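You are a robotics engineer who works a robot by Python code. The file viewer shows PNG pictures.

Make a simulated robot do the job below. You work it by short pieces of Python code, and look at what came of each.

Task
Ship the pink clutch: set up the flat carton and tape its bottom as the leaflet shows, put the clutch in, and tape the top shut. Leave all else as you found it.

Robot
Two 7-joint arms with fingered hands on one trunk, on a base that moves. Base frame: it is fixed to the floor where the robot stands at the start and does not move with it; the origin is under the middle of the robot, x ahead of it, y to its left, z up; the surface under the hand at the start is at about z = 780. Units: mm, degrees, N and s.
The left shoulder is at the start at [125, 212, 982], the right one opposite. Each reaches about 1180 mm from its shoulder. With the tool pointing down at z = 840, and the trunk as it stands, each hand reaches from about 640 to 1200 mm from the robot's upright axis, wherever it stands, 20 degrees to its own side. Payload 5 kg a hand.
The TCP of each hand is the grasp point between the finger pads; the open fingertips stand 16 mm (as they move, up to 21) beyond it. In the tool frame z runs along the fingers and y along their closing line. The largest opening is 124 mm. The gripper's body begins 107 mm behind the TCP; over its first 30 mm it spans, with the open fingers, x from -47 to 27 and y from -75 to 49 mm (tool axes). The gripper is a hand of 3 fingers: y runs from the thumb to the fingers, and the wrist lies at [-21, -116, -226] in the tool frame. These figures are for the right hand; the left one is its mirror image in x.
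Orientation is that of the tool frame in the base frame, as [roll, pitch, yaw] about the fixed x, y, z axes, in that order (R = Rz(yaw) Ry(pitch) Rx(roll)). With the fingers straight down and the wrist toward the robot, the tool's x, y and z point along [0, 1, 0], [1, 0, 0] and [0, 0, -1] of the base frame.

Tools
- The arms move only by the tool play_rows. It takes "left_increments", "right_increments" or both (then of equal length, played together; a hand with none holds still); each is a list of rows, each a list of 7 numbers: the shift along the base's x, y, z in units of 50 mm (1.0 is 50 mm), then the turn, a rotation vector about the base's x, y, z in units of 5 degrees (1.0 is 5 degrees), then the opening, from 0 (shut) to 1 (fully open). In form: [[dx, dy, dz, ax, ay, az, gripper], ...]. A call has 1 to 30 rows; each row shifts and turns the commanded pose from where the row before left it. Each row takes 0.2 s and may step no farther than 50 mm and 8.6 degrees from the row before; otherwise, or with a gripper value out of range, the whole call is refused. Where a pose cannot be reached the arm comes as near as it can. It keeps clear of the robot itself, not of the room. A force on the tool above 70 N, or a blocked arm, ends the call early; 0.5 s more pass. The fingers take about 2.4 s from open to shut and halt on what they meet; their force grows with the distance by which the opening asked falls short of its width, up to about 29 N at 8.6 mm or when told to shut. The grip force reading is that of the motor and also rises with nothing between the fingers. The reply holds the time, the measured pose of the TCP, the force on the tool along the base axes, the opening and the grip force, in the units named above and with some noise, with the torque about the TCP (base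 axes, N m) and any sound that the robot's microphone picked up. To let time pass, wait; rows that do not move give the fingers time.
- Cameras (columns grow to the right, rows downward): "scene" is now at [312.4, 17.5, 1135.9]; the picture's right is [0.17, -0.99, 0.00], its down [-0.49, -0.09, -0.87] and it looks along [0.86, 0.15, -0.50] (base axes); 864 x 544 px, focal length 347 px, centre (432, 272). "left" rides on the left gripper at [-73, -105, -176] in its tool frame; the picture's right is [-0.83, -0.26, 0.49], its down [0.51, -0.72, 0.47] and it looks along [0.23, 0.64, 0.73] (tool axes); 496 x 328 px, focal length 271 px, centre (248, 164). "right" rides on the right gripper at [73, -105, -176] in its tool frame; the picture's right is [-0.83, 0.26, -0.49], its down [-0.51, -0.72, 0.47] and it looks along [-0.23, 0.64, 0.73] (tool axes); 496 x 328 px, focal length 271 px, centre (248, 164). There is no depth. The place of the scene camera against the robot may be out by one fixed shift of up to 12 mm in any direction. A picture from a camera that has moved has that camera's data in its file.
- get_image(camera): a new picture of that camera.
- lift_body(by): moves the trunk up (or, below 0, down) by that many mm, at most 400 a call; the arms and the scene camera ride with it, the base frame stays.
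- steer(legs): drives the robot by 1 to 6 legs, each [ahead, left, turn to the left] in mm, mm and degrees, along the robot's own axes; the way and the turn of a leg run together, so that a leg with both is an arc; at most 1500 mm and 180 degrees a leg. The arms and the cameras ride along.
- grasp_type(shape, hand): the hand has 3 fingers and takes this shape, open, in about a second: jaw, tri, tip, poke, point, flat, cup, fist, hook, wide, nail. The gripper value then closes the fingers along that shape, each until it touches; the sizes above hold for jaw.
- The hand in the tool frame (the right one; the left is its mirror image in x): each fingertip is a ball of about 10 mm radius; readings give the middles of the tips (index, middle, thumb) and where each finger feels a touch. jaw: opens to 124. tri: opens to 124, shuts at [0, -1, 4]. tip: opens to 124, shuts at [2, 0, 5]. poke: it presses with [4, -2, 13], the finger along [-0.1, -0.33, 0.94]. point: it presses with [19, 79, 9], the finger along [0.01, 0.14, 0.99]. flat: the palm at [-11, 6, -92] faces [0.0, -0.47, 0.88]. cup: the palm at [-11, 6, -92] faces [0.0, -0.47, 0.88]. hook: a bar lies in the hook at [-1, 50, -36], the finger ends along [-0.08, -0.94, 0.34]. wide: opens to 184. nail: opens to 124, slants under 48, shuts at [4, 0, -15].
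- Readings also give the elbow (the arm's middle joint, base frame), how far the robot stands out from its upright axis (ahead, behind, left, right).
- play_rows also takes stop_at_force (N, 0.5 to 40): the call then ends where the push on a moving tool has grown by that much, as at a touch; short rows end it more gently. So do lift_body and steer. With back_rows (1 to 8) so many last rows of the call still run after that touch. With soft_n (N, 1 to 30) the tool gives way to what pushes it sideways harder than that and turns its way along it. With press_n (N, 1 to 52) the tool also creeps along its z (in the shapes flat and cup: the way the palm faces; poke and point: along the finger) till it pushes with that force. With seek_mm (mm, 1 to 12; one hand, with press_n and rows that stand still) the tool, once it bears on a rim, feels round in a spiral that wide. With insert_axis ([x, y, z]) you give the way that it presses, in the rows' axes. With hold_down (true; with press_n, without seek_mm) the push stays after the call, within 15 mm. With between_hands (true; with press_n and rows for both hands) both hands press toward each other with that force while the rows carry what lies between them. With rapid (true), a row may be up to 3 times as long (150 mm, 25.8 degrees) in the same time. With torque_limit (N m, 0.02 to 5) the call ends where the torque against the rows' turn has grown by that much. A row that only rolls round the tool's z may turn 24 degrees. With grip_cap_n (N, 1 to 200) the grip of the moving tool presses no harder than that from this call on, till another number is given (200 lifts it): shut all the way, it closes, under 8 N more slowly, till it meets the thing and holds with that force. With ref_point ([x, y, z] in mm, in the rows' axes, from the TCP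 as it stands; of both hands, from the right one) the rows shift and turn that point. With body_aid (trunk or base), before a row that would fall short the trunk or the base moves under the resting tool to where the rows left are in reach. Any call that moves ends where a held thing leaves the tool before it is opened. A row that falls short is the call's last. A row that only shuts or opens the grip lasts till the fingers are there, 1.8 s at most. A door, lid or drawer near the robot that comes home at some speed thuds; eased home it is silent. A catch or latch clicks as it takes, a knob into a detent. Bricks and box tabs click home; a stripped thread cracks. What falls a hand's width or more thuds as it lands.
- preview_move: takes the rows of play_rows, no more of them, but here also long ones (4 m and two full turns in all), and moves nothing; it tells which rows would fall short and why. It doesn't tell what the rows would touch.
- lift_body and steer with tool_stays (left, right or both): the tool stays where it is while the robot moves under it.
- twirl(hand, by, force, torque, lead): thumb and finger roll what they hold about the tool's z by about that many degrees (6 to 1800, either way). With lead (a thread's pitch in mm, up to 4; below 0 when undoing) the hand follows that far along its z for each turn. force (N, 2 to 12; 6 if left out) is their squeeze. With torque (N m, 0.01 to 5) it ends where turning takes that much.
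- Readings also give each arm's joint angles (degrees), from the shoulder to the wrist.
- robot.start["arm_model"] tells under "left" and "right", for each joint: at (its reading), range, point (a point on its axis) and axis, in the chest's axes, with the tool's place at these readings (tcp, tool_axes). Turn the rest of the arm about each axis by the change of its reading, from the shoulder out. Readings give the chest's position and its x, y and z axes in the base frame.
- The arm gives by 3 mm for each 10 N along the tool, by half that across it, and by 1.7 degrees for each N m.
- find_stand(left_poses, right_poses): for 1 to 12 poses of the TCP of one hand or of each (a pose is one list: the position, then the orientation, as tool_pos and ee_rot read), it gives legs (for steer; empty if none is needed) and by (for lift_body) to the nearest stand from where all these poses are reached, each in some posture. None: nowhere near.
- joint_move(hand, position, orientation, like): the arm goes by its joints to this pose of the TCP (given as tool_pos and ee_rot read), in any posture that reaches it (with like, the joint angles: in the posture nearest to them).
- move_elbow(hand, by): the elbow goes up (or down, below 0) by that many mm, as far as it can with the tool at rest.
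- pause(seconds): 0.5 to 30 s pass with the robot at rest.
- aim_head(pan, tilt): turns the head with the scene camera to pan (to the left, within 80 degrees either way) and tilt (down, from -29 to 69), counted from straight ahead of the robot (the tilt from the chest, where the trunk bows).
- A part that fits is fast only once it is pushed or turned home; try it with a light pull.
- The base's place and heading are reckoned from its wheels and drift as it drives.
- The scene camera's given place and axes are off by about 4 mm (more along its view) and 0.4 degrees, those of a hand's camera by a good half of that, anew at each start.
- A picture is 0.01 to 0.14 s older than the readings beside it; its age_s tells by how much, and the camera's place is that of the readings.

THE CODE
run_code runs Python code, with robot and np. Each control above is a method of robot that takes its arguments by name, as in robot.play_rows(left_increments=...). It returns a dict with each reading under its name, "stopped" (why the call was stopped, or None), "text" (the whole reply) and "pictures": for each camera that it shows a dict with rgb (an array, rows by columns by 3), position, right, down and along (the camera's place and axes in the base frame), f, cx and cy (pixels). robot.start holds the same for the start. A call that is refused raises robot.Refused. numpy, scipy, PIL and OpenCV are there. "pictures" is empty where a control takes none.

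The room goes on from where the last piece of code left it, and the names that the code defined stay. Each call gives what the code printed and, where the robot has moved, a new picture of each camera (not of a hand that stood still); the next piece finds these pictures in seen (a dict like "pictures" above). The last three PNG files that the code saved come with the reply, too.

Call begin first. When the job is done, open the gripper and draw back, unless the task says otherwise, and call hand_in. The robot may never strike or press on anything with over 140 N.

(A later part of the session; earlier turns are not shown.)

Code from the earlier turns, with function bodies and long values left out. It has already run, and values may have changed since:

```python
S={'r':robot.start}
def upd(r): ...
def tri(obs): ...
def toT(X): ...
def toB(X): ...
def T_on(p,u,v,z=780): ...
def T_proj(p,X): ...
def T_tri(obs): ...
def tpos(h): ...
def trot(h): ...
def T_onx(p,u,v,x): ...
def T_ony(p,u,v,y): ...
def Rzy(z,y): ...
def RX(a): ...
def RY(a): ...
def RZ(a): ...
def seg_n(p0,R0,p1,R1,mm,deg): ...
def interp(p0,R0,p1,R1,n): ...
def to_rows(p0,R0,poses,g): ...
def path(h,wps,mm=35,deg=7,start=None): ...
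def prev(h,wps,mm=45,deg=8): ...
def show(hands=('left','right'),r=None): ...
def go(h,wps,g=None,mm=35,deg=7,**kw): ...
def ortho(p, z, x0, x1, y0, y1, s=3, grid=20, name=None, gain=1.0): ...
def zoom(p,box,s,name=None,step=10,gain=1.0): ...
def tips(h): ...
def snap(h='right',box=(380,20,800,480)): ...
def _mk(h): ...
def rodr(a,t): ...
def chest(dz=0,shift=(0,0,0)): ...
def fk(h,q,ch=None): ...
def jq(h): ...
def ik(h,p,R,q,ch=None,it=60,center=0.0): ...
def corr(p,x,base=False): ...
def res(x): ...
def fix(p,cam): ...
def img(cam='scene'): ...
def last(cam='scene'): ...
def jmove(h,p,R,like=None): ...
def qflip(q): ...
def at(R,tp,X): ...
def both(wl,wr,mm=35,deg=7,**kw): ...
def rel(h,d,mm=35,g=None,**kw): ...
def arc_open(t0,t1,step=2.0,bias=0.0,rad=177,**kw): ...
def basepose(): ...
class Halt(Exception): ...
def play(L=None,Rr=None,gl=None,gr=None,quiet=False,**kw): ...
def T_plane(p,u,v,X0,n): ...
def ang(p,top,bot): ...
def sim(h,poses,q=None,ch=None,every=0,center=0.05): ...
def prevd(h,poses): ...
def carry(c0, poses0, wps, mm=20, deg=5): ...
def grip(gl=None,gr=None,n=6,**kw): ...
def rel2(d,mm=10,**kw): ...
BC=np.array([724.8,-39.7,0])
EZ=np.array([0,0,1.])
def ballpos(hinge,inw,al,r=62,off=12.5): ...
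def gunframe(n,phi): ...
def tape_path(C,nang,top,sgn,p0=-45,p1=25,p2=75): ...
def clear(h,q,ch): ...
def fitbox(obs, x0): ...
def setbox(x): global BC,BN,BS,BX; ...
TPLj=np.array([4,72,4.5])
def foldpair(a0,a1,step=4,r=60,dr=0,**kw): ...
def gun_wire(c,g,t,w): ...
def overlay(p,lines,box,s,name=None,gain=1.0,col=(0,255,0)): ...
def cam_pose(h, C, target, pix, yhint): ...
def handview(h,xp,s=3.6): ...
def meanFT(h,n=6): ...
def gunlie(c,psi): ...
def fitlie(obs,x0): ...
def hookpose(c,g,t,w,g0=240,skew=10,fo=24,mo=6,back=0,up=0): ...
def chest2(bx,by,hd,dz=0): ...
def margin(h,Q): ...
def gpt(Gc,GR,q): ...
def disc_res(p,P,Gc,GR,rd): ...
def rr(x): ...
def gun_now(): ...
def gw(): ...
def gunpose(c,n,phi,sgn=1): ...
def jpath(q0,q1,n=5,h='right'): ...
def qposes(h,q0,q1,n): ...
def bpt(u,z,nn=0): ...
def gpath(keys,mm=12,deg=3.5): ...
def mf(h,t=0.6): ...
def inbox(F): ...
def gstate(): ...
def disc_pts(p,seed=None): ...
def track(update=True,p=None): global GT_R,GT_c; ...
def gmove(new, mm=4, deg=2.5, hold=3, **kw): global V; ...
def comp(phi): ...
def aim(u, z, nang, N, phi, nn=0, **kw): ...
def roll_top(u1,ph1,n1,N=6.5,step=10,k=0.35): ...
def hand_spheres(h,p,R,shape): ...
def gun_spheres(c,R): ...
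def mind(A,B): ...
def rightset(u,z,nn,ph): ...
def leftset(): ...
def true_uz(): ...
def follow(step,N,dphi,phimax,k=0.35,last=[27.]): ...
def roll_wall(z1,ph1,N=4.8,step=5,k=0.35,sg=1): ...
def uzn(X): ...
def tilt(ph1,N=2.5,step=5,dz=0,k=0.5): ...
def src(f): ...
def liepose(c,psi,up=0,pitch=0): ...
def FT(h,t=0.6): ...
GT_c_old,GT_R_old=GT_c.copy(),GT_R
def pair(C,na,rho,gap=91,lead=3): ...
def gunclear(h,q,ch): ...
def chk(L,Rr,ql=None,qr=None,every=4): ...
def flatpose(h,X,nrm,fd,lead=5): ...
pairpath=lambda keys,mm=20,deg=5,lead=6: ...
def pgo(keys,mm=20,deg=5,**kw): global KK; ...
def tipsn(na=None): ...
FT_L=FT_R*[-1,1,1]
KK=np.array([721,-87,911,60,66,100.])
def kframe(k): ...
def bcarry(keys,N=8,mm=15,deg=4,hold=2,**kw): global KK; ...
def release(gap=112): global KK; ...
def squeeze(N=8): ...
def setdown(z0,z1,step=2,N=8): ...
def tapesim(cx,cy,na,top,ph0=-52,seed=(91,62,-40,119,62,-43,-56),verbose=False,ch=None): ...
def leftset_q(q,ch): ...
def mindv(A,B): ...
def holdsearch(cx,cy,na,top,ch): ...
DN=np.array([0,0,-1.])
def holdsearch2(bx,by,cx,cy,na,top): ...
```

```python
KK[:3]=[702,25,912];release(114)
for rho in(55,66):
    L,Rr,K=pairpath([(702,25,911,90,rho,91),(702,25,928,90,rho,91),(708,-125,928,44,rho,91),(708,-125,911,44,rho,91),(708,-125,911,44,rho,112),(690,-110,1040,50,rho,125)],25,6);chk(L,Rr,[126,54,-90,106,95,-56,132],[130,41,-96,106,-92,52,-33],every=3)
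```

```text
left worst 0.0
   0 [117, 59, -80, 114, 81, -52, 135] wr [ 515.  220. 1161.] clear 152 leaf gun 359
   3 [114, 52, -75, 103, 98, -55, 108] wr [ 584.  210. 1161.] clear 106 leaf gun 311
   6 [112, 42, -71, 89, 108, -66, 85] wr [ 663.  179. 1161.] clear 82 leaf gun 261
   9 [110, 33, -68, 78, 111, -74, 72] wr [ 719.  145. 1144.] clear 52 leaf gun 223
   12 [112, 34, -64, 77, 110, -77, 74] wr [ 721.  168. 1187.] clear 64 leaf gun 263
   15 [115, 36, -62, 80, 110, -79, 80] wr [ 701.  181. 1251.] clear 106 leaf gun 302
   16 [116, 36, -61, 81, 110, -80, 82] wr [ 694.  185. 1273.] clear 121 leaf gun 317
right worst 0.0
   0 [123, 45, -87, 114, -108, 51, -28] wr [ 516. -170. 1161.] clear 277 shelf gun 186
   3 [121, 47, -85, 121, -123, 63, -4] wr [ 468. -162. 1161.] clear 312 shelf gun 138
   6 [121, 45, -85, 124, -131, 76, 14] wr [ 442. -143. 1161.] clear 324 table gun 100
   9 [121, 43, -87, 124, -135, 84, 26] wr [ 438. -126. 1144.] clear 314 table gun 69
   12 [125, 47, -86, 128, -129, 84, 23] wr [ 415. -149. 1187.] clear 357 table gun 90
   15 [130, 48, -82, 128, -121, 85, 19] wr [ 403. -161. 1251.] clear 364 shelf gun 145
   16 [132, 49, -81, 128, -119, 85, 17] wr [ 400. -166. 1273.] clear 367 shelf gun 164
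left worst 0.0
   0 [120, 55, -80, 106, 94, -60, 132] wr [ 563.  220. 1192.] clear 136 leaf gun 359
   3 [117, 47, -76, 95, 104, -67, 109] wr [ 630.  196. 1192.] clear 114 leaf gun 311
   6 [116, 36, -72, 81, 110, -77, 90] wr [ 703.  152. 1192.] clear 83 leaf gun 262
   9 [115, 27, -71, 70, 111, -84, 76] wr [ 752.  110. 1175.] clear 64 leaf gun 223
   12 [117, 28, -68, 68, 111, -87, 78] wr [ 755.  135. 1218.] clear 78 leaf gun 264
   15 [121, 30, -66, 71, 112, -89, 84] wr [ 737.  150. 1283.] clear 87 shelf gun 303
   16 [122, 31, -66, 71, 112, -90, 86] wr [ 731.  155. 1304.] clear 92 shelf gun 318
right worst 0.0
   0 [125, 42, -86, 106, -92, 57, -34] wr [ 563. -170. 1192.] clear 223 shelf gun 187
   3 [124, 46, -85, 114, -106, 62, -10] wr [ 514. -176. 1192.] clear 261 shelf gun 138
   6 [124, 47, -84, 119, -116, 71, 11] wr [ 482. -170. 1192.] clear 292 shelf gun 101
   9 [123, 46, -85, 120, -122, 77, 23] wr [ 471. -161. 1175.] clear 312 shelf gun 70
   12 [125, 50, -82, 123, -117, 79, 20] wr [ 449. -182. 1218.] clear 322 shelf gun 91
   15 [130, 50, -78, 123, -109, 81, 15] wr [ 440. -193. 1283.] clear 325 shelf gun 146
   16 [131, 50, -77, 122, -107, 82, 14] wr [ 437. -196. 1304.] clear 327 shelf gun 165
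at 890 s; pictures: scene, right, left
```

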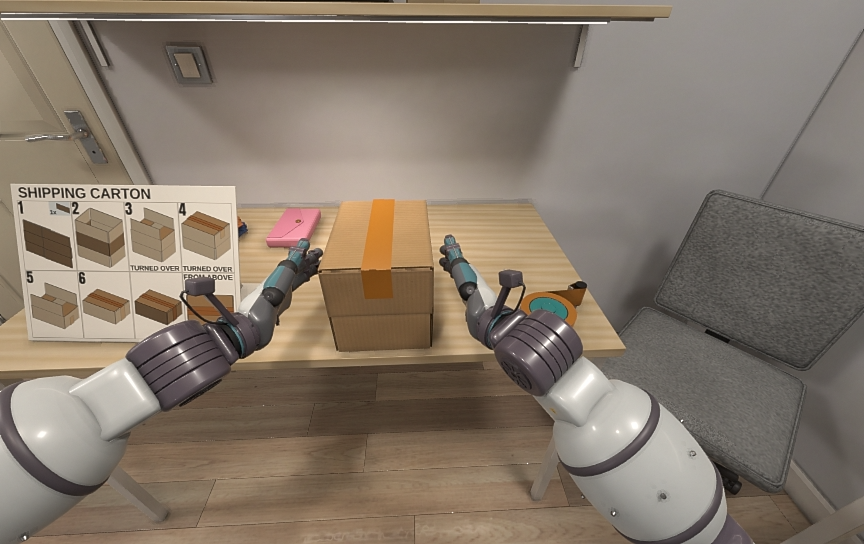

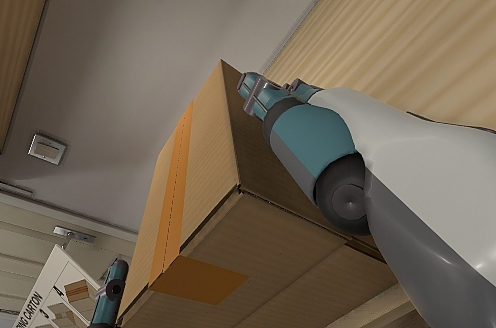

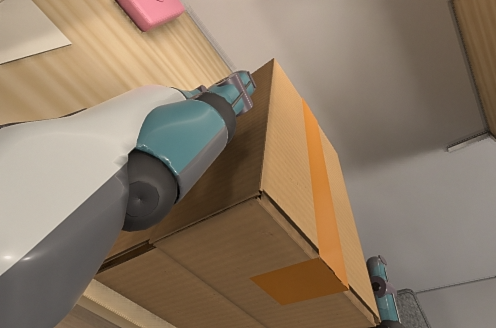

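```python
pgo([(704,25,912,90,66,112)],quiet=True)
r=upd(robot.move_elbow(hand='right',by=120));show(['right'])
squeeze(8)
bcarry([(704,25,930,90,66)],mm=5)
bcarry([(710,-125,930,44,66)],mm=10,deg=2.5)
setdown(916,905);show()
```

```text
t 894.3 stopped: None
  R [ 658.6  -25.7 1007.7] z [0.12, 0.93, -0.36] y [0.39, -0.38, -0.84] F [ 0.3  0.7 -0.6] T [0.01, -0.02, -0.02] gap 119.0 gf 0.1 flat J [96, 36, -50, 106, -107, 80, -41] elb [ 330. -512.  979.]
t 899.0 stopped: None
  L [ 660.9   51.7 1004.5] z [0.13, -0.91, -0.39] y [0.38, 0.41, -0.83] F [-0.5  8.8 -0.1] T [0.84, 0.01, 0.43] gap 0.0 gf 0.1 flat J [99, 48, -53, 106, 82, -76, 132] elb [ 278.  506. 1023.]
  R [ 655.7    1.3 1006. ] z [0.13, 0.91, -0.39] y [0.39, -0.41, -0.83] F [ 0.7 -9.7 -0.6] T [-0.8, 0.09, -0.42] gap 119.0 gf 0.1 flat J [98, 33, -52, 106, -109, 82, -38] elb [ 343. -491.  984.]
   > left_mean force: [1.82, 6.07, 0.4]
   > left_touch: [[-16.5, 115.6, -24.2], [15.5, 128.3, -17.6], -]
   > right_mean force: [-2.01, -6.09, -0.13]
   > right_touch: [[16.9, 116.5, -23.6], [-14.6, 128.3, -17.4], -]
left [102.1, 102.8, 106.0] [[-16.5, 115.6, -24.2], [15.5, 128.3, -17.6], None]
right [-100.4, -100.7, -101.9] [[16.9, 116.5, -23.6], [-14.6, 128.3, -17.4], None]
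t 900.7 stopped: None
  L [ 660.3   52.5 1024. ] z [0.13, -0.91, -0.38] y [0.38, 0.4, -0.83] F [-0.2  8.9 -1.1] T [0.69, 0.06, 0.41] gap 0.0 gf 0.1 flat J [100, 48, -52, 106, 83, -77, 133] elb [ 282.  507. 1030.]
  R [ 657.3   -1.1 1023.4] z [0.13, 0.91, -0.39] y [0.39, -0.41, -0.83] F [-0.4 -7.5 -0.4] T [-0.7, 0.0, -0.39] gap 0.0 gf 0.1 flat J [99, 33, -51, 105, -108, 83, -38] elb [ 348. -489.  991.]
   > left_mean force: [2.51, 8.26, -0.67]
   > left_touch: [[-16.3, 115.9, -23.0], [14.5, 126.2, -15.8], -]
   > right_mean force: [-2.65, -8.4, -0.35]
   > right_touch: [[16.0, 115.4, -23.2], [-14.3, 127.2, -16.9], -]
left [102.7, 101.8, 106.9] [[-16.3, 115.9, -23.0], [14.5, 126.2, -15.8], None]
right [-100.6, -102.6, -104.0] [[16.0, 115.4, -23.2], [-14.3, 127.2, -16.9], None]
mid [703.6  25.3 930.8]
t 905.5 stopped: None
  L [ 696.   -71.8 1024.1] z [-0.56, -0.74, -0.38] y [0.56, 0.0, -0.83] F [ 7.   6.2 -1. ] T [0.49, -0.54, 0.44] gap 0.0 gf 0.0 flat J [108, 24, -54, 71, 98, -93, 81] elb [ 395.  337. 1046.]
  R [ 656.7 -106.9 1022.3] z [0.75, 0.54, -0.39] y [-0.02, -0.56, -0.83] F [-6.6 -7.2 -0.6] T [-0.5, 0.6, -0.43] gap 118.9 gf 0.1 flat J [98, 36, -52, 119, -131, 99, 10] elb [ 330. -511.  992.]
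   > left_mean force: [8.21, 3.95, -0.63]
   > left_touch: [[-15.7, 115.5, -24.0], [15.4, 128.7, -16.6], -]
   > right_mean force: [-8.26, -3.96, -0.92]
   > right_touch: [[15.8, 114.9, -22.9], [-15.4, 126.6, -16.4], -]
left [101.8, 101.5, 106.5] [[-15.7, 115.5, -24.0], [15.4, 128.7, -16.6], None]
right [-99.5, -100.2, -103.8] [[15.8, 114.9, -22.9], [-15.4, 126.6, -16.4], None]
mid [ 707.8 -121.4  929.8]
916.0 -0.65 [ 706.2 -122.7  916.4]
914.0 -0.74 [ 707.3 -121.9  913.8]
912.0 1.57 [ 706.3 -122.   913. ]
t 910.3 stopped: None
  L [ 694.8  -71.6 1006.5] z [-0.57, -0.73, -0.38] y [0.56, -0.0, -0.83] F [7.  5.4 0.4] T [0.58, -0.54, 0.36] gap 119.0 gf 0.0 flat J [107, 24, -54, 71, 97, -92, 80] elb [ 391.  337. 1037.]
  R [ 655.4 -106.6 1005.5] z [0.75, 0.54, -0.39] y [-0.02, -0.56, -0.83] F [-6.8 -5.8  0.7] T [-0.56, 0.57, -0.42] gap 118.9 gf 0.1 flat J [97, 37, -53, 119, -132, 98, 10] elb [ 324. -515.  981.]
   > left_mean force: [7.49, 3.42, -0.32]
   > left_touch: [[-16.4, 116.2, -23.3], [15.5, 127.8, -16.9], -]
   > right_mean force: [-7.57, -2.99, 1.89]
   > right_touch: [[16.8, 115.2, -23.3], [-15.1, 127.8, -16.9], -]
at 910 s; pictures: scene, right, left
```

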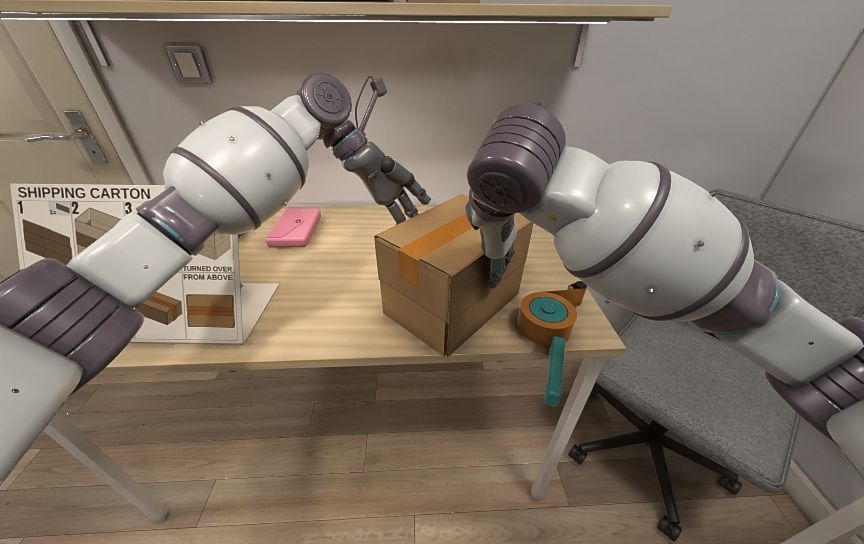

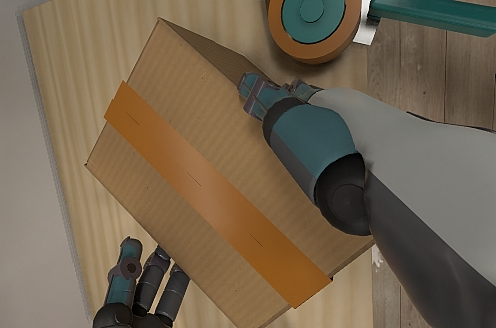

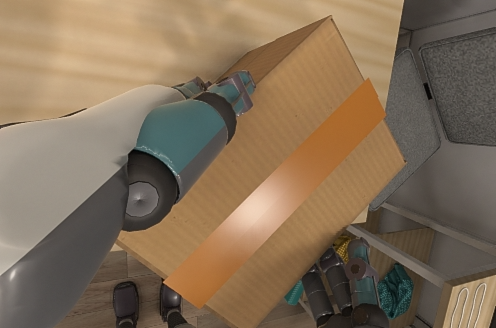

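```python
KK[:3]=[707,-122,913];release(112)
pgo([(700,-118,990,46,66,120),(685,-105,1050,52,64,130)])
pl=img('left');pr=img('right');p=img('scene')
zoom(p,(360,180,560,370),5.5,'z.png');zoom(pr,(0,0,496,328),2.6,'z2.png',20);zoom(pl,(0,0,496,328),2.6,'z3.png',20)
```

```text
t 915.2 stopped: None
  L [ 685.3  -23.5 1140.9] z [-0.47, -0.81, -0.36] y [0.57, 0.03, -0.82] F [0.3 0.9 0.6] T [0.01, -0.02, -0.04] gap 0.1 gf 0.1 flat J [113, 29, -49, 76, 101, -96, 90] elb [ 388.  376. 1089.]
  R [ 603.5 -129.2 1145.4] z [0.67, 0.65, -0.35] y [0.1, -0.56, -0.82] F [ 0.6 -0.8 -0.6] T [0.01, 0.0, -0.04] gap 118.9 gf 0.1 flat J [107, 42, -47, 124, -116, 101, 4] elb [ 320. -552. 1067.]
at 915 s; pictures: scene, right, left, z.png, z2.png, z3.png
```

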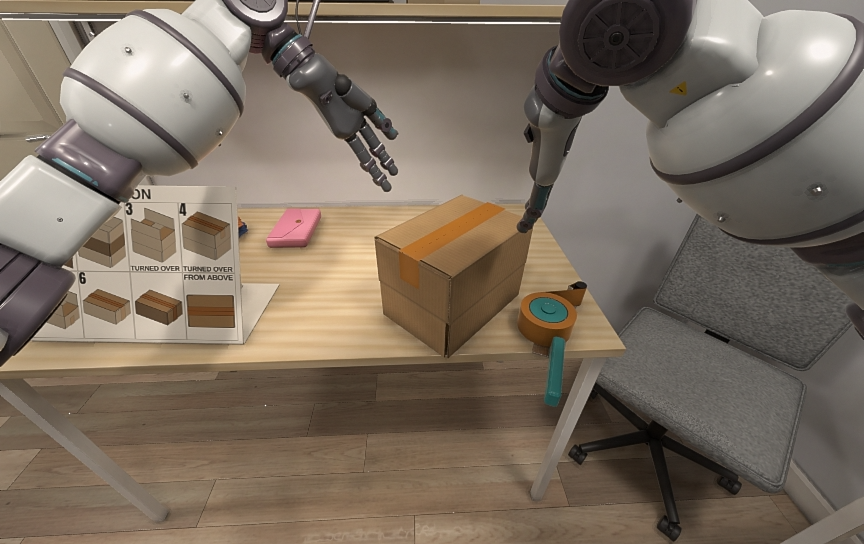

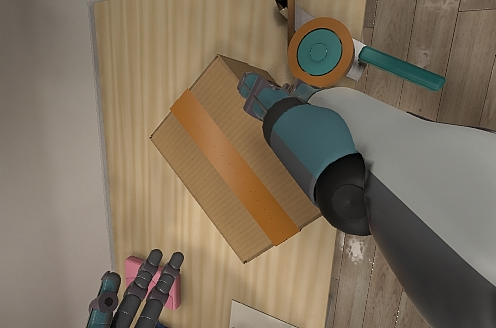

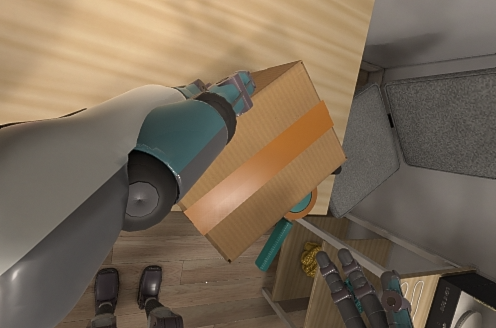

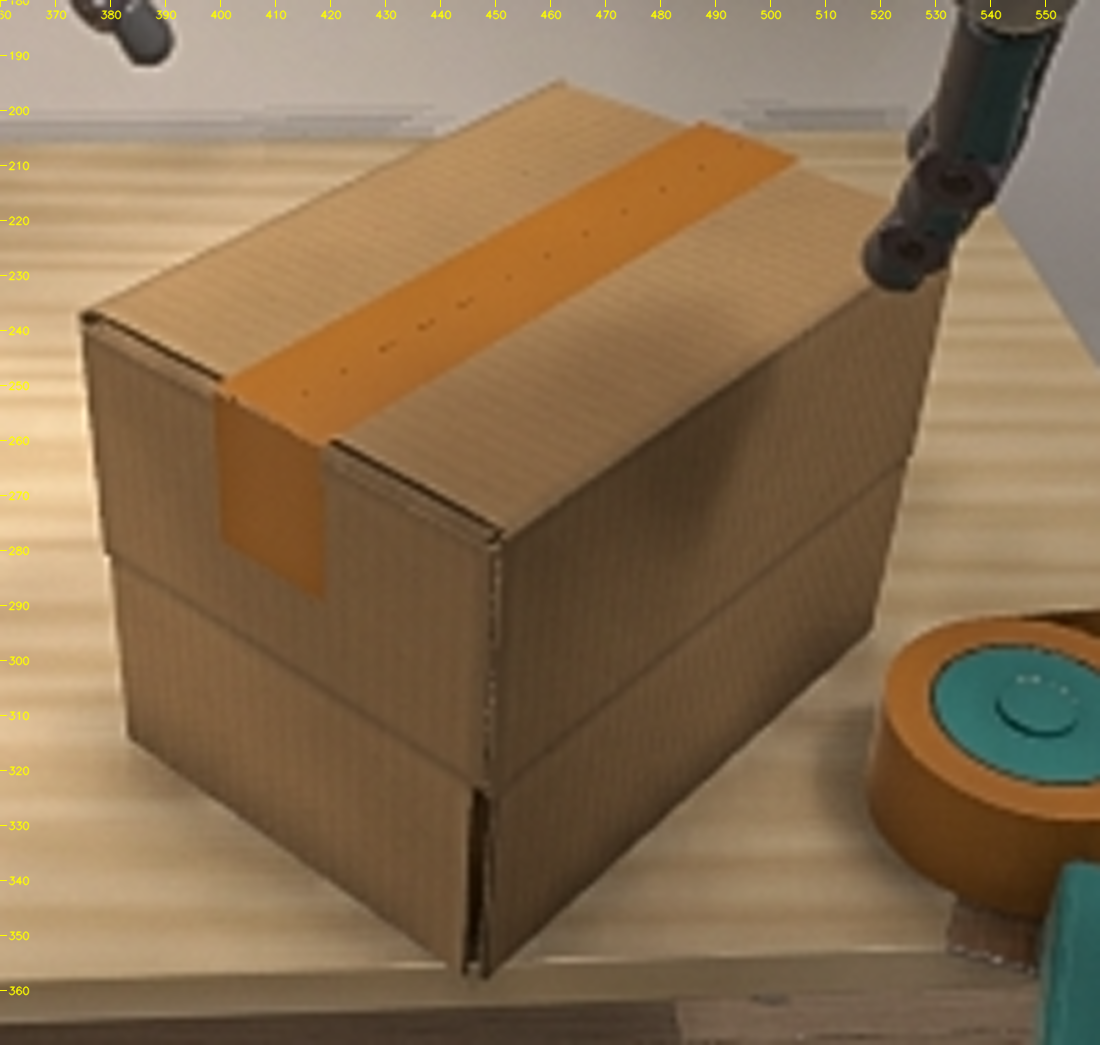

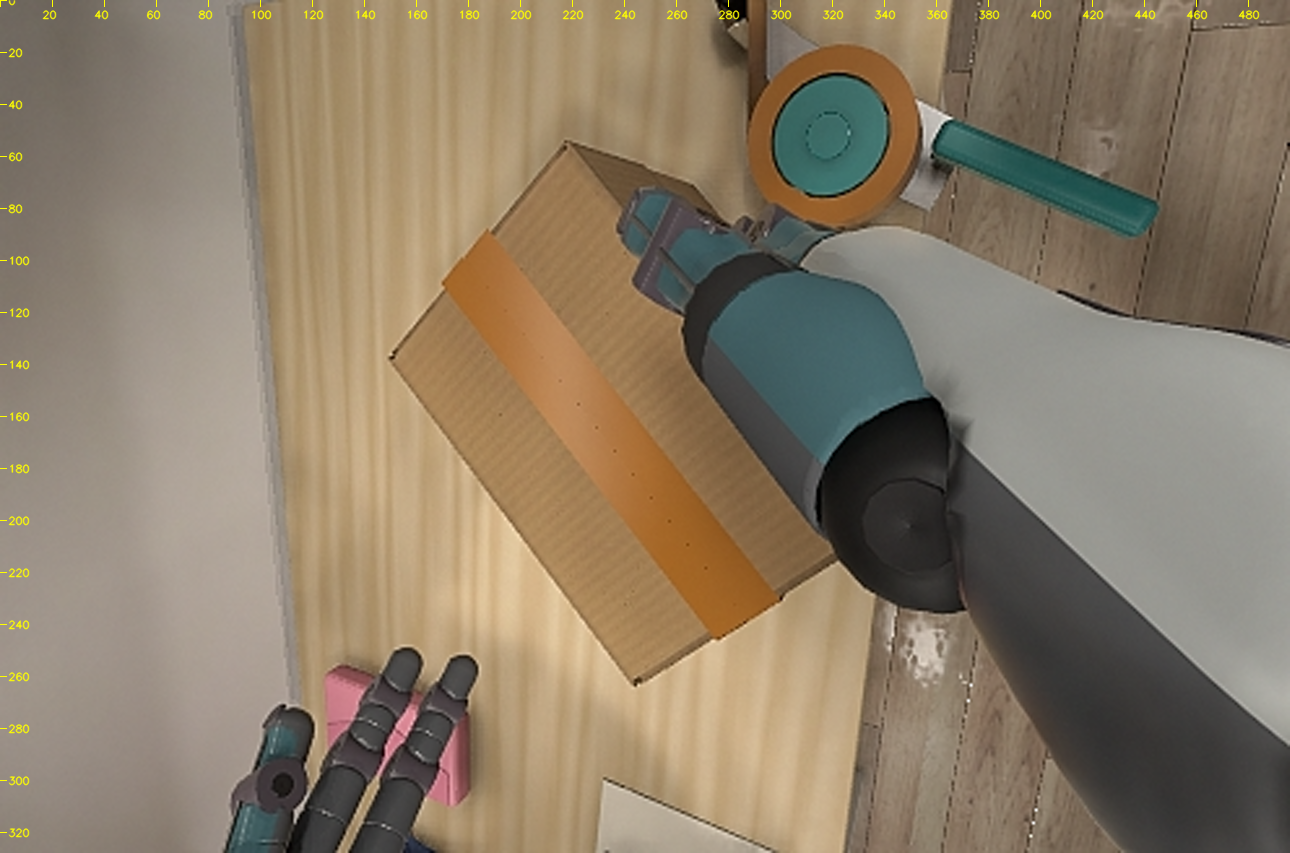

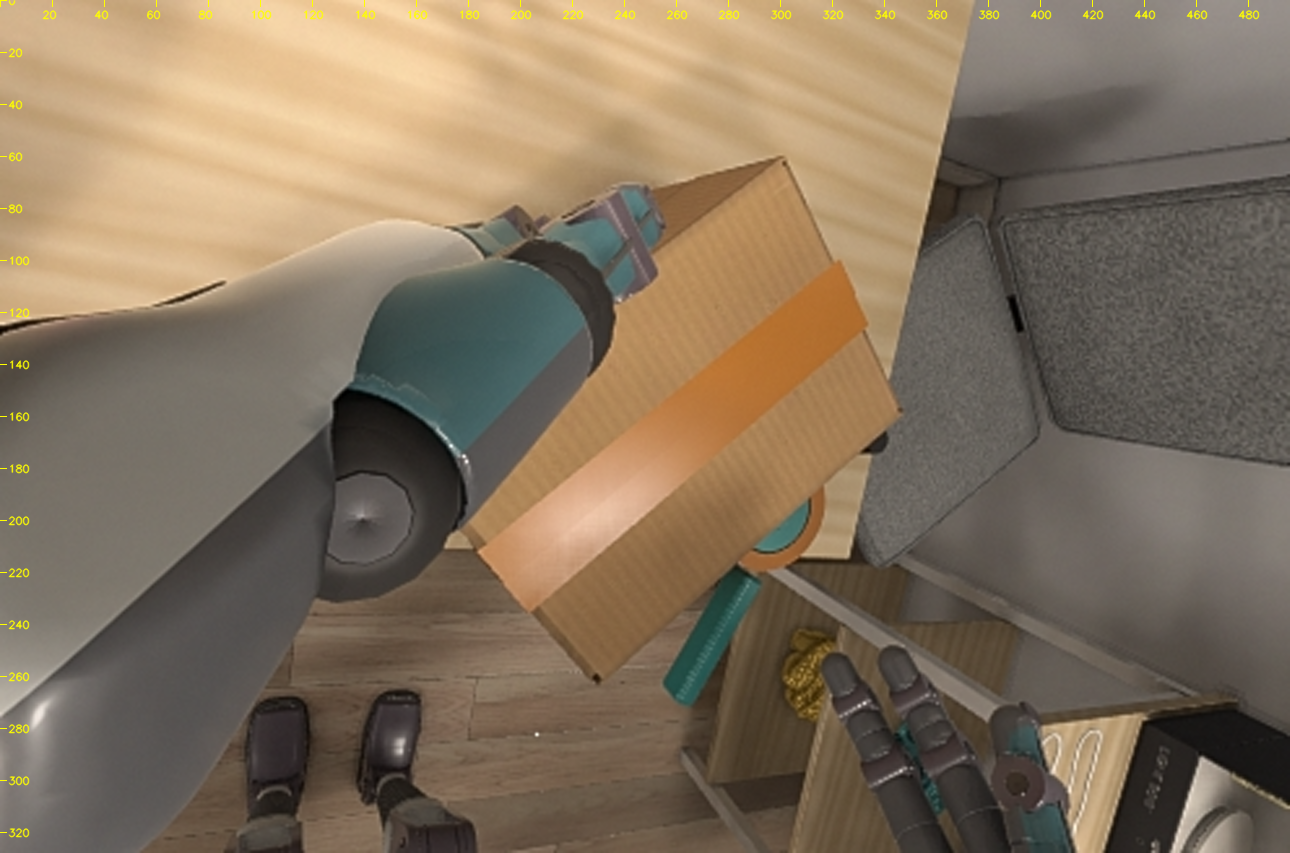

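```python
zt=972.5
x=fitbox([(pr,217.5,54.5,(-131.5,-91,zt)),(pr,149.8,137.3,(-131.5,91,zt)),(pr,244.5,263.5,(131.5,91,zt)),(pl,301.5,60.3,(-131.5,91,zt)),(pl,347,157.5,(-131.5,-91,zt)),(pl,229.5,263,(131.5,-91,zt))],[707,-122,44]);setbox(x)
RPK=RZ(-10)*Rzy(DN,[0,-1,0])
ql=ik('left',np.array([600,200,1110.]),RPK,[127,55,-70,94,116,-82,-50],it=60,center=0.05)[0];print(ql,clear('left',ql,chest()))
psL=qposes('left',jq('left'),ql,24);psL[-1]=(np.array([600,200,1110.]),RPK)
for p_,R_ in psL[::4]: print((p_+R_.apply(FT_L[1])).round(),end='')
hp=hookpose(*gunlie((696,-400),-22),g0=246,back=85,up=215)
psR=path('right',[hp],12,3);print(len(psR))
prevd('left',psL);prevd('right',psR)
play(L=psL,Rr=psR)
r=upd(robot.grasp_type(shape='jaw',hand='left'));r=upd(robot.grasp_type(shape='hook',hand='right'))
pr=img('right');overlay(pr,gun_wire(*gunlie((696,-400),-22)),(40,20,320,220),4.5,'z.png')
```

```text
box [ 707.8 -124.2   45.1] res [-1.  -0.6  0.4 -0.5  1.2 -0.3  0.2  0.  -0.4 -0.3 -1.4 -0.5]
[124.8  50.4 -68.5  85.9 122.3 -93.9 -56.4] (np.float64(191.41110870505594), 'shelf')
[ 763.   12. 1041.][ 761.   14. 1065.][ 745.   14. 1088.][ 716.   18. 1107.][ 675.   28. 1122.][ 629.   47. 1131.]21
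left ['every row is in reach']
right ['every row is in reach']
t 920.5 stopped: None
  L [ 599.2  201.6 1110.8] z [-0.0, 0.0, -1.0] y [-0.18, -0.98, -0.0] F [ 0.5 -0.6 -0.4] T [0.02, 0.04, -0.02] gap 0.1 gf 0.0 flat J [112, 44, -46, 86, 111, -105, -51] elb [ 317.  489. 1094.]
  R [ 486.5 -301.5 1009. ] z [0.47, 0.75, -0.47] y [-0.25, -0.4, -0.88] F [0.5 0.1 0.7] T [0.02, -0.01, 0.02] gap 118.9 gf 0.0 flat J [83, 73, -34, 128, -84, 86, -8] elb [  97. -707. 1062.]
at 922 s; pictures: scene, right, left, z.png
```

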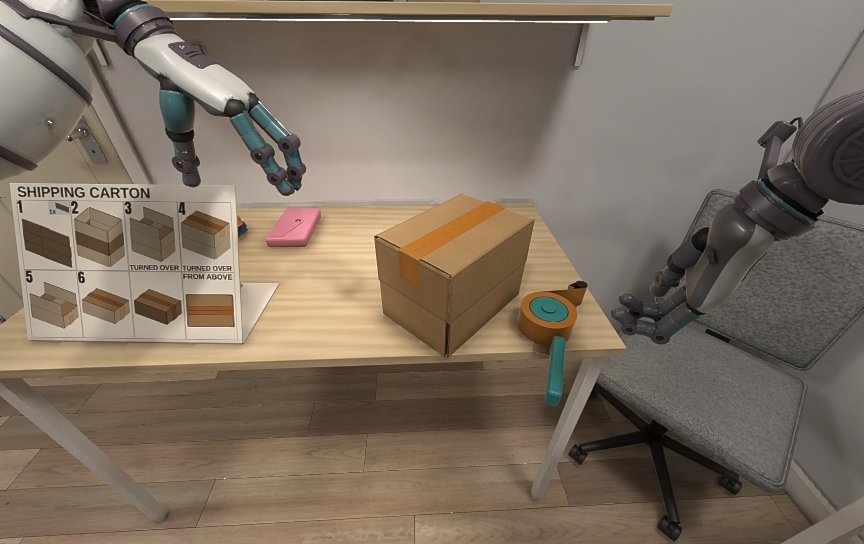

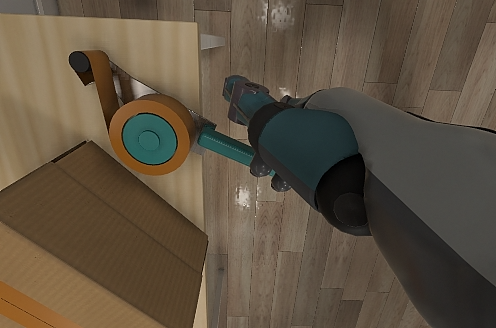

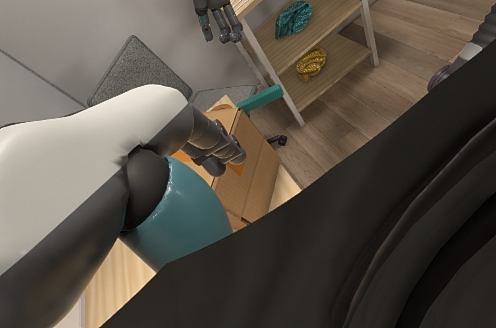

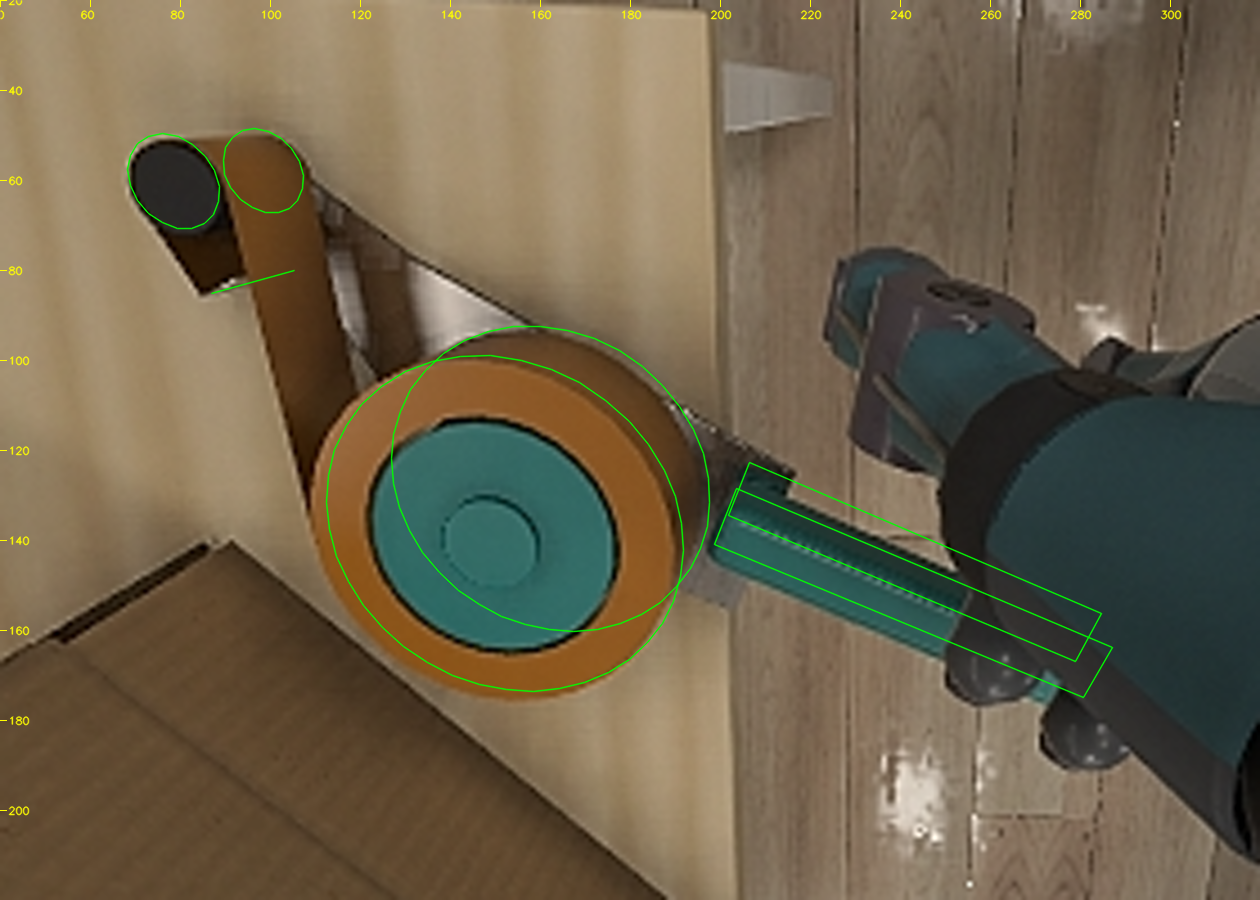

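```python
xg=fitlie([(pr,78.7,60.5,(0,0,24)),(pr,149.6,138.8,(109.6,59.9,24)),(pr,198.5,143.5,(168,41,14))],[696,-400,-22])
GL=gunlie(xg[:2],xg[2])
go('right',[hookpose(*GL,g0=246,back=80,up=60),hookpose(*GL,g0=246,back=70)],mm=25,quiet=True)
pr=img('right');overlay(pr,gun_wire(*GL),(0,80,360,328),3.5,'z.png',1.4)
go('right',[hookpose(*GL,g0=246,back=12)],mm=8,stop_at_force=3)
print(S['r'].get('right_touch'))
```

```text
gun [ 695.9 -400.3  -23.4] [-0.  -0.3  1.3  0.8 -1.4 -0.6]
t 930.3 stopped: None
  R [ 518.7 -230.2  794.3] z [0.48, 0.74, -0.47] y [-0.26, -0.39, -0.88] F [ 0.2 -0.6  0.4] T [-0.01, 0.01, 0.03] gap 40.0 gf 0.1 hook J [68, 62, -45, 124, -110, 73, -6] elb [ 121. -660.  956.]
None
at 930 s; pictures: scene, right, z.png
```

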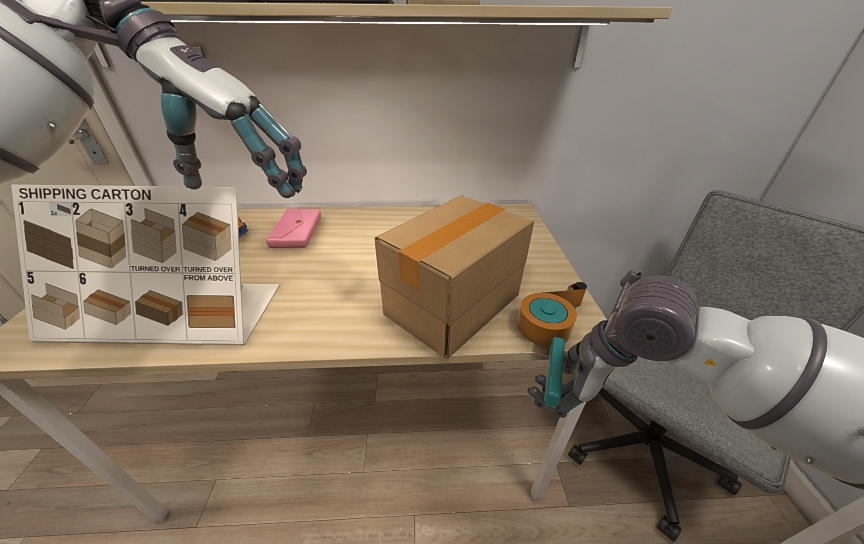

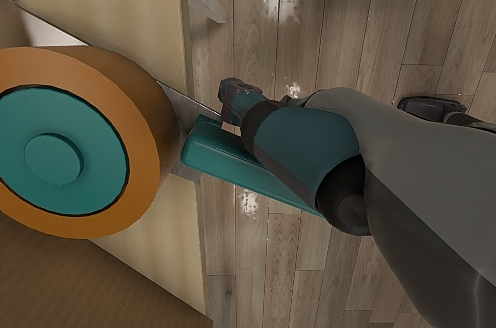

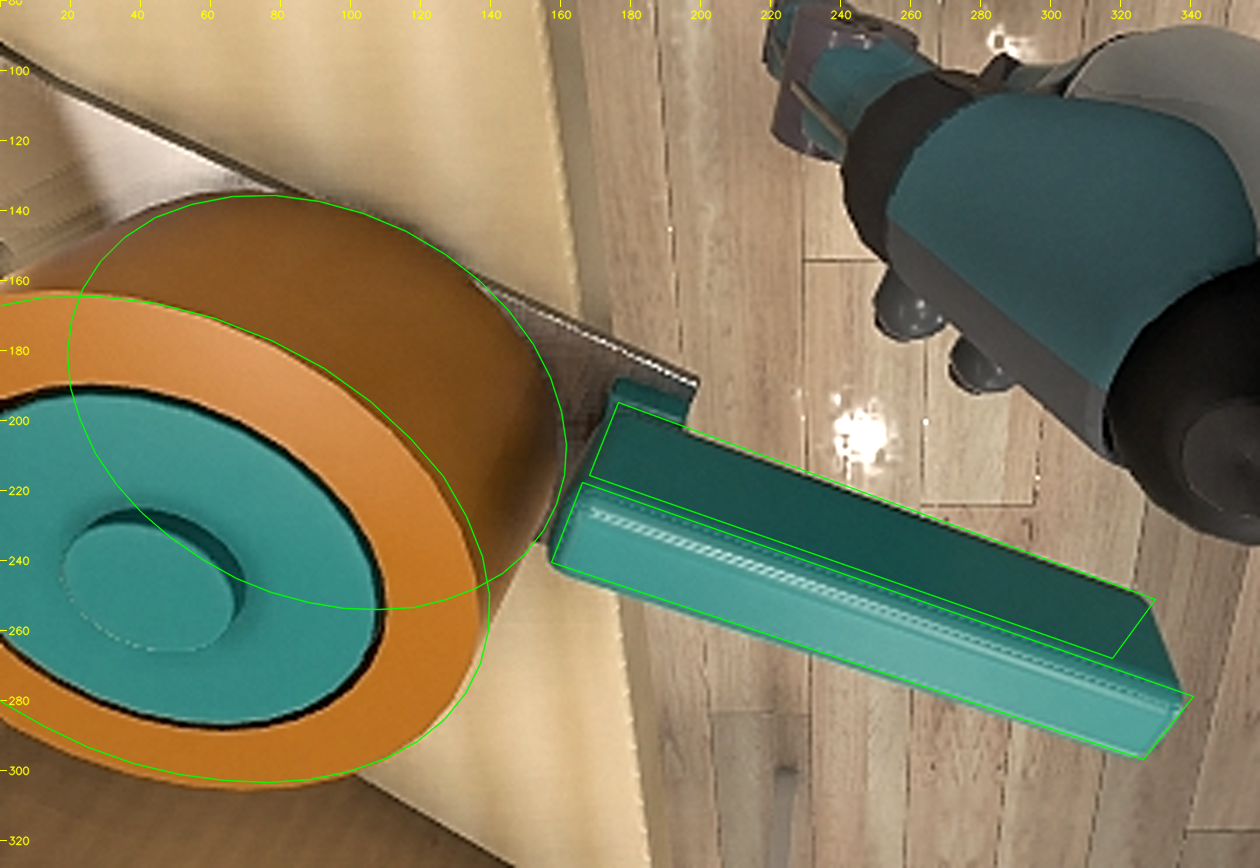

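```python
Rrel=Rzy([0.65,0.68,-0.34],[-0.18,-0.29,-0.94]);prel=np.array([528.1,-225,789.9])+GL[2]*2
go('right',[(prel,Rrel)],mm=3,deg=2,stop_at_force=3,quiet=True);print(FT('right'),S['r'].get('right_touch'))
GT_c,GT_R=GT_c_old.copy(),GT_R_old
pH,RHd=liepose(xg[:2],xg[2],4);print(pH,prel)
for g,f in((0.6,0),(0.45,0),(0.33,0.1),(0.22,0.3),(0.1,0.7),(0,1.0)):
    P_=interp(prel,Rrel,pH,RHd,10)[max(0,int(f*10)-1)]
    play(Rr=[P_]*4,gr=g,quiet=True);F,Tq=FT('right',0.5);print(g,tpos('right'),F,np.round(Tq,2).tolist(),S['r'].get('right_touch'),S['r']['right_grip_force'])
    if np.linalg.norm(F)>12: break
```

```text
(array([0.1, 0.2, 0.1]), array([ 0.,  0., -0.])) None
[ 535.7 -223.2  783.5] [ 528.9 -223.2  789.9]
0.6 [ 529.5 -223.9  787.8] [ 0.  -0.1 -0. ] [0.0, -0.01, 0.0] None 0.0
0.45 [ 527.6 -223.4  789. ] [0.1 0.1 0.2] [-0.01, -0.0, 0.0] [[14.2, 15.7, -49.6], None, [33.0, -1.1, -74.3]] 0.1
0.33 [ 532.3 -224.3  789.5] [ 0.3  0.4 -0.3] [-0.0, -0.02, -0.03] [[13.7, 14.3, -51.0], None, [33.3, -2.8, -74.8]] 5.5
0.22 [ 529.5 -222.4  789.4] [ 0.9  0.  -0. ] [-0.03, -0.02, -0.02] [[13.4, 11.6, -52.3], None, [33.0, -1.0, -76.3]] 9.2
0.1 [ 533.9 -222.8  784.1] [-0.6 -0.7  0.2] [0.04, -0.06, -0.12] [[13.3, 7.8, -55.1], [-11.9, 7.4, -66.0], [31.2, -4.3, -79.1]] 10.0
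0 [ 535.4 -222.6  783.6] [-0.2 -0.5 -0.2] [0.04, -0.1, -0.06] [[13.2, 3.9, -58.5], [-12.1, 4.5, -68.3], [31.0, -5.3, -79.3]] 28.6
at 945 s; pictures: scene, right
```

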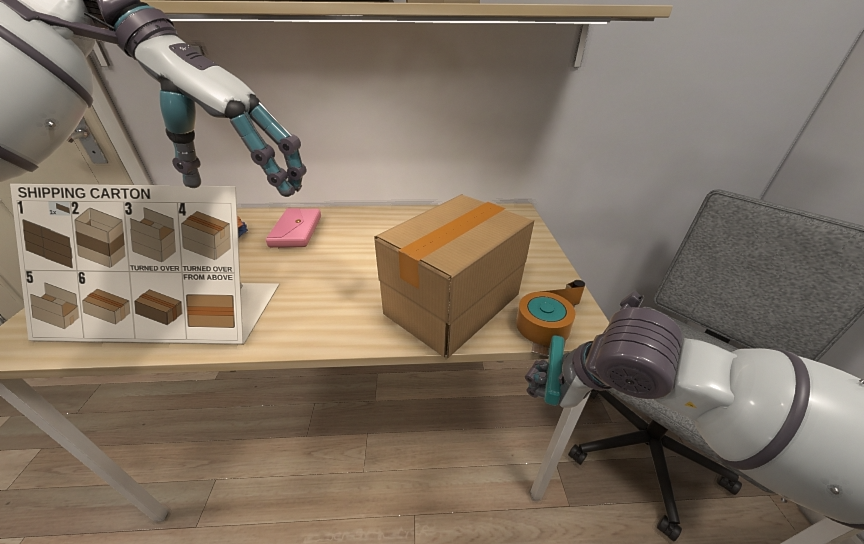

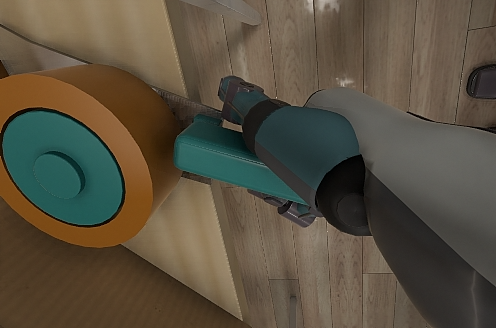

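```python
grip(gr=0,n=8,quiet=True);print(S['r'].get('right_touch'),S['r']['right_fingertips'],S['r']['right_finger_gap'])
rel('right',[-2,-3,25],mm=4);print(FT('right'),S['r']['right_fingertips'])
p=track(update=False)
```

```text
[[13.1, 1.5, -59.2], [-11.9, 5.2, -67.8], [30.7, -4.1, -81.6]] [[9.8, 0.2, -53.3], [-14.0, 2.4, -63.0], [62.2, 59.6, -52.3]] 3.6
t 950.6 stopped: None
  R [ 534.1 -224.7  810. ] z [0.67, 0.63, -0.39] y [-0.19, -0.36, -0.91] F [ 0.1  0.4 -3.7] T [0.33, 0.25, 0.01] gap 3.6 gf 28.9 hook J [67, 61, -45, 130, -125, 71, 9] elb [ 120. -655.  944.]
   > right_touch: [[12.6, 1.6, -58.1], [-12.7, 4.5, -69.5], [29.9, -3.7, -80.0]]
(array([ 0.3, -0.1, -4.3]), array([ 0.3,  0.3, -0. ])) [[9.9, -0.5, -53.9], [-14.6, 2.3, -62.7], [60.0, 59.9, -53.0]]
track: roller moved (g,t,n) [-1.3  1.1 11.9] rot [ 1.2  3.  -0.3] rms 0.18
at 951 s; pictures: scene, right
```

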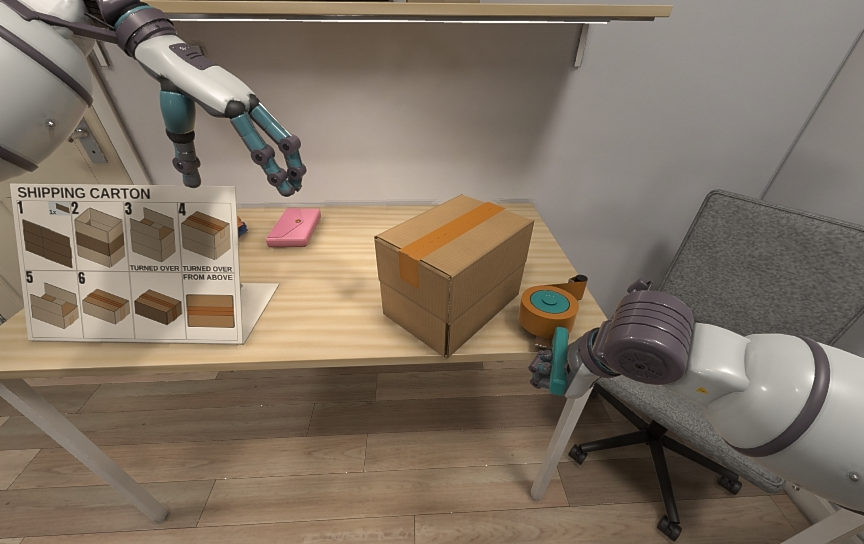

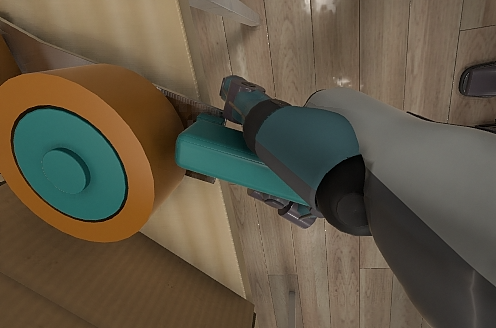

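```python
track();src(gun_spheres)
TOP=973.5
def boxclear(sph,top=None):
    top=top or TOP;m=1e9
    for c,r in sph:
        q=np.array([(c-BC)@BS,(c-BC)@BN,c[2]]);m=min(m,np.linalg.norm(np.maximum(0,np.maximum(np.array([-133,-92,780])-q,q-np.array([133,92,top]))))-r)
    return m
def tabclear(sph): return min(np.linalg.norm(np.maximum(0,np.maximum(np.array([556,-442,750])-c,c-np.array([1240,820,780]))))-r for c,r in sph)
def gset(p_,R_): return hand_spheres('right',p_,R_,'hook')+gun_spheres(p_+R_.apply(GT_c),R_*GT_R)
P1=(np.array([520,-265,985.]),trot('right'))
ps=path('right',[(tpos('right')+[-4,-10,50],None),P1],25,5)
q1_=sim('right',ps)[0][-1];print(q1_)
A=q1_[:4];Bq=A+[8,4,-8,-2]
ks=[q1_,np.r_[A,-90,60,35],np.r_[Bq,-45,42,25],np.r_[Bq,10,26,-16]]
ps2=sum([qposes('right',a,b,9) for a,b in zip(ks[:-1],ks[1:])],[])
dz=np.interp(np.arange(27),[0,8,17,26],[5,45,40,0]);ps2=[(p_+EZ*d,R_) for (p_,R_),d in zip(ps2,dz)]
for p_,R_ in (ps+ps2)[::3]+[ps2[-1]]: print(p_.round(),(p_+R_.apply(GT_c)).round(),'box %.0f tab %.0f'%(boxclear(gset(p_,R_)),tabclear(gset(p_,R_))))
Q,w=sim('right',ps+ps2,every=6)
```

```text
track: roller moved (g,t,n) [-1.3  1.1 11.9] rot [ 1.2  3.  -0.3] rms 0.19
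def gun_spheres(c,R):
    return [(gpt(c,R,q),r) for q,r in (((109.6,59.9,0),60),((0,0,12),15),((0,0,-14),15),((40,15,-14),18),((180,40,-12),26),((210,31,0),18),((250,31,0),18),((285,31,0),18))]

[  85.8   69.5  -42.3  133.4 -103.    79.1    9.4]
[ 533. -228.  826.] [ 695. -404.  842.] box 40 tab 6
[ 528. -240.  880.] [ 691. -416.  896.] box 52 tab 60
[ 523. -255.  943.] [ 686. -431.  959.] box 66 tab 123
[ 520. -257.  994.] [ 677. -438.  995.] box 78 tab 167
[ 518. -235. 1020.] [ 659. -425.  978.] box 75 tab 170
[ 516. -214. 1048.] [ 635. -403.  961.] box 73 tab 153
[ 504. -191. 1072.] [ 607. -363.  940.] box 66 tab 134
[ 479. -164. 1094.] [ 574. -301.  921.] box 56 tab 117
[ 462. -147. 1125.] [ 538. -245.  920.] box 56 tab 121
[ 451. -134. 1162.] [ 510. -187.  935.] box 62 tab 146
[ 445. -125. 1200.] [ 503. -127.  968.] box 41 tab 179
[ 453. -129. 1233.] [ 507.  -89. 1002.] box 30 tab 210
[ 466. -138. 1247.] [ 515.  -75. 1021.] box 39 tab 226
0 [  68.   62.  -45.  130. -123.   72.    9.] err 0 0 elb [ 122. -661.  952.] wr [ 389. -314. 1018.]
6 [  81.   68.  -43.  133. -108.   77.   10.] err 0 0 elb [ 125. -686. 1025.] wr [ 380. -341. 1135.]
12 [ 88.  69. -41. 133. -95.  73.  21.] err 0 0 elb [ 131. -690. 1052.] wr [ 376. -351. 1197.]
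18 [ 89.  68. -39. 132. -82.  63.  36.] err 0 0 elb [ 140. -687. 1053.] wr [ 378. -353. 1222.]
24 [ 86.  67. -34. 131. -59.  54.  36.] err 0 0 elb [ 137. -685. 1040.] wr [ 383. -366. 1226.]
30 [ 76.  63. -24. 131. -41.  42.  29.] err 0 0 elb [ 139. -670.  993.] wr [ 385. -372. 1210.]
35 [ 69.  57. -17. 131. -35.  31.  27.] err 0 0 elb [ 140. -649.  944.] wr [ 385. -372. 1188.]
at 953 s; pictures: none, as the robot has not moved
```

```python
ks=[q1_,np.r_[A,-90,58,40],np.r_[A+[4,3,-3,-3],-62,30,52]]
ps2=sum([qposes('right',a,b,9) for a,b in zip(ks[:-1],ks[1:])],[])
dz=np.interp(np.arange(18),[0,8,17],[5,45,30]);ps2=[(p_+EZ*d,R_) for (p_,R_),d in zip(ps2,dz)]
for p_,R_ in ps2[::3]+[ps2[-1]]: print(p_.round(),(p_+R_.apply(GT_c)).round(),'box %.0f tab %.0f'%(boxclear(gset(p_,R_)),tabclear(gset(p_,R_))))
prevd('right',ps+ps2)
play(Rr=ps);play(Rr=ps2)
qc=jq('right');qa=qc.copy();qa[5]=-25
ps3=qposes('right',qc,qa,16);off=tpos('right')-fk('right',qc)[0];ps3=[(p_+off,R_) for p_,R_ in ps3]
for p_,R_ in ps3[::3]: print(p_.round(),(p_+R_.apply(GT_c)).round(),'box %.0f tab %.0f'%(boxclear(gset(p_,R_)),tabclear(gset(p_,R_))))
```

```text
[ 520. -257.  994.] [ 676. -439.  994.] box 78 tab 167
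[ 520. -234. 1022.] [ 655. -427.  974.] box 76 tab 165
[ 519. -213. 1052.] [ 627. -403.  952.] box 74 tab 145
[ 516. -194. 1080.] [ 597. -363.  930.] box 67 tab 125
[ 515. -177. 1106.] [ 573. -309.  914.] box 55 tab 112
[ 519. -170. 1137.] [ 549. -255.  915.] box 50 tab 116
[ 526. -171. 1159.] [ 534. -221.  924.] box 52 tab 130
right ['every row is in reach']
t 957.6 stopped: None
  R [ 521.4 -266.4  985.3] z [0.67, 0.63, -0.39] y [-0.19, -0.36, -0.91] F [ 0.6  0.4 -4.5] T [0.32, 0.28, 0.0] gap 3.4 gf 29.3 hook J [79, 66, -34, 133, -104, 83, 8] elb [ 129. -682. 1021.]
   > right_touch: [[12.2, 1.7, -59.2], [-11.7, 4.2, -68.9], [30.3, -4.4, -79.8]]
t 961.8 stopped: None
  R [ 525.5 -172.5 1155.9] z [0.85, 0.52, -0.04] y [-0.51, 0.81, -0.28] F [-0.3 -1.7 -4.1] T [0.12, -0.02, 0.0] gap 3.2 gf 29.7 hook J [72, 55, -14, 130, -78, 52, 65] elb [ 158. -637.  946.]
   > right_touch: [[13.1, 1.7, -59.6], [-11.9, 3.9, -68.4], [30.0, -5.5, -80.8]]
[ 531. -171. 1176.] [ 550. -206.  939.] box 54 tab 144
[ 544. -177. 1237.] [ 586. -161. 1001.] box 17 tab 204
[ 550. -197. 1296.] [ 618. -133. 1075.] box 82 tab 275
[ 548. -229. 1349.] [ 643. -124. 1155.] box 160 tab 354
[ 539. -272. 1393.] [ 659. -134. 1238.] box 241 tab 390
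[ 524. -323. 1426.] [ 666. -163. 1317.] box 290 tab 405
at 962 s; pictures: scene, right
```

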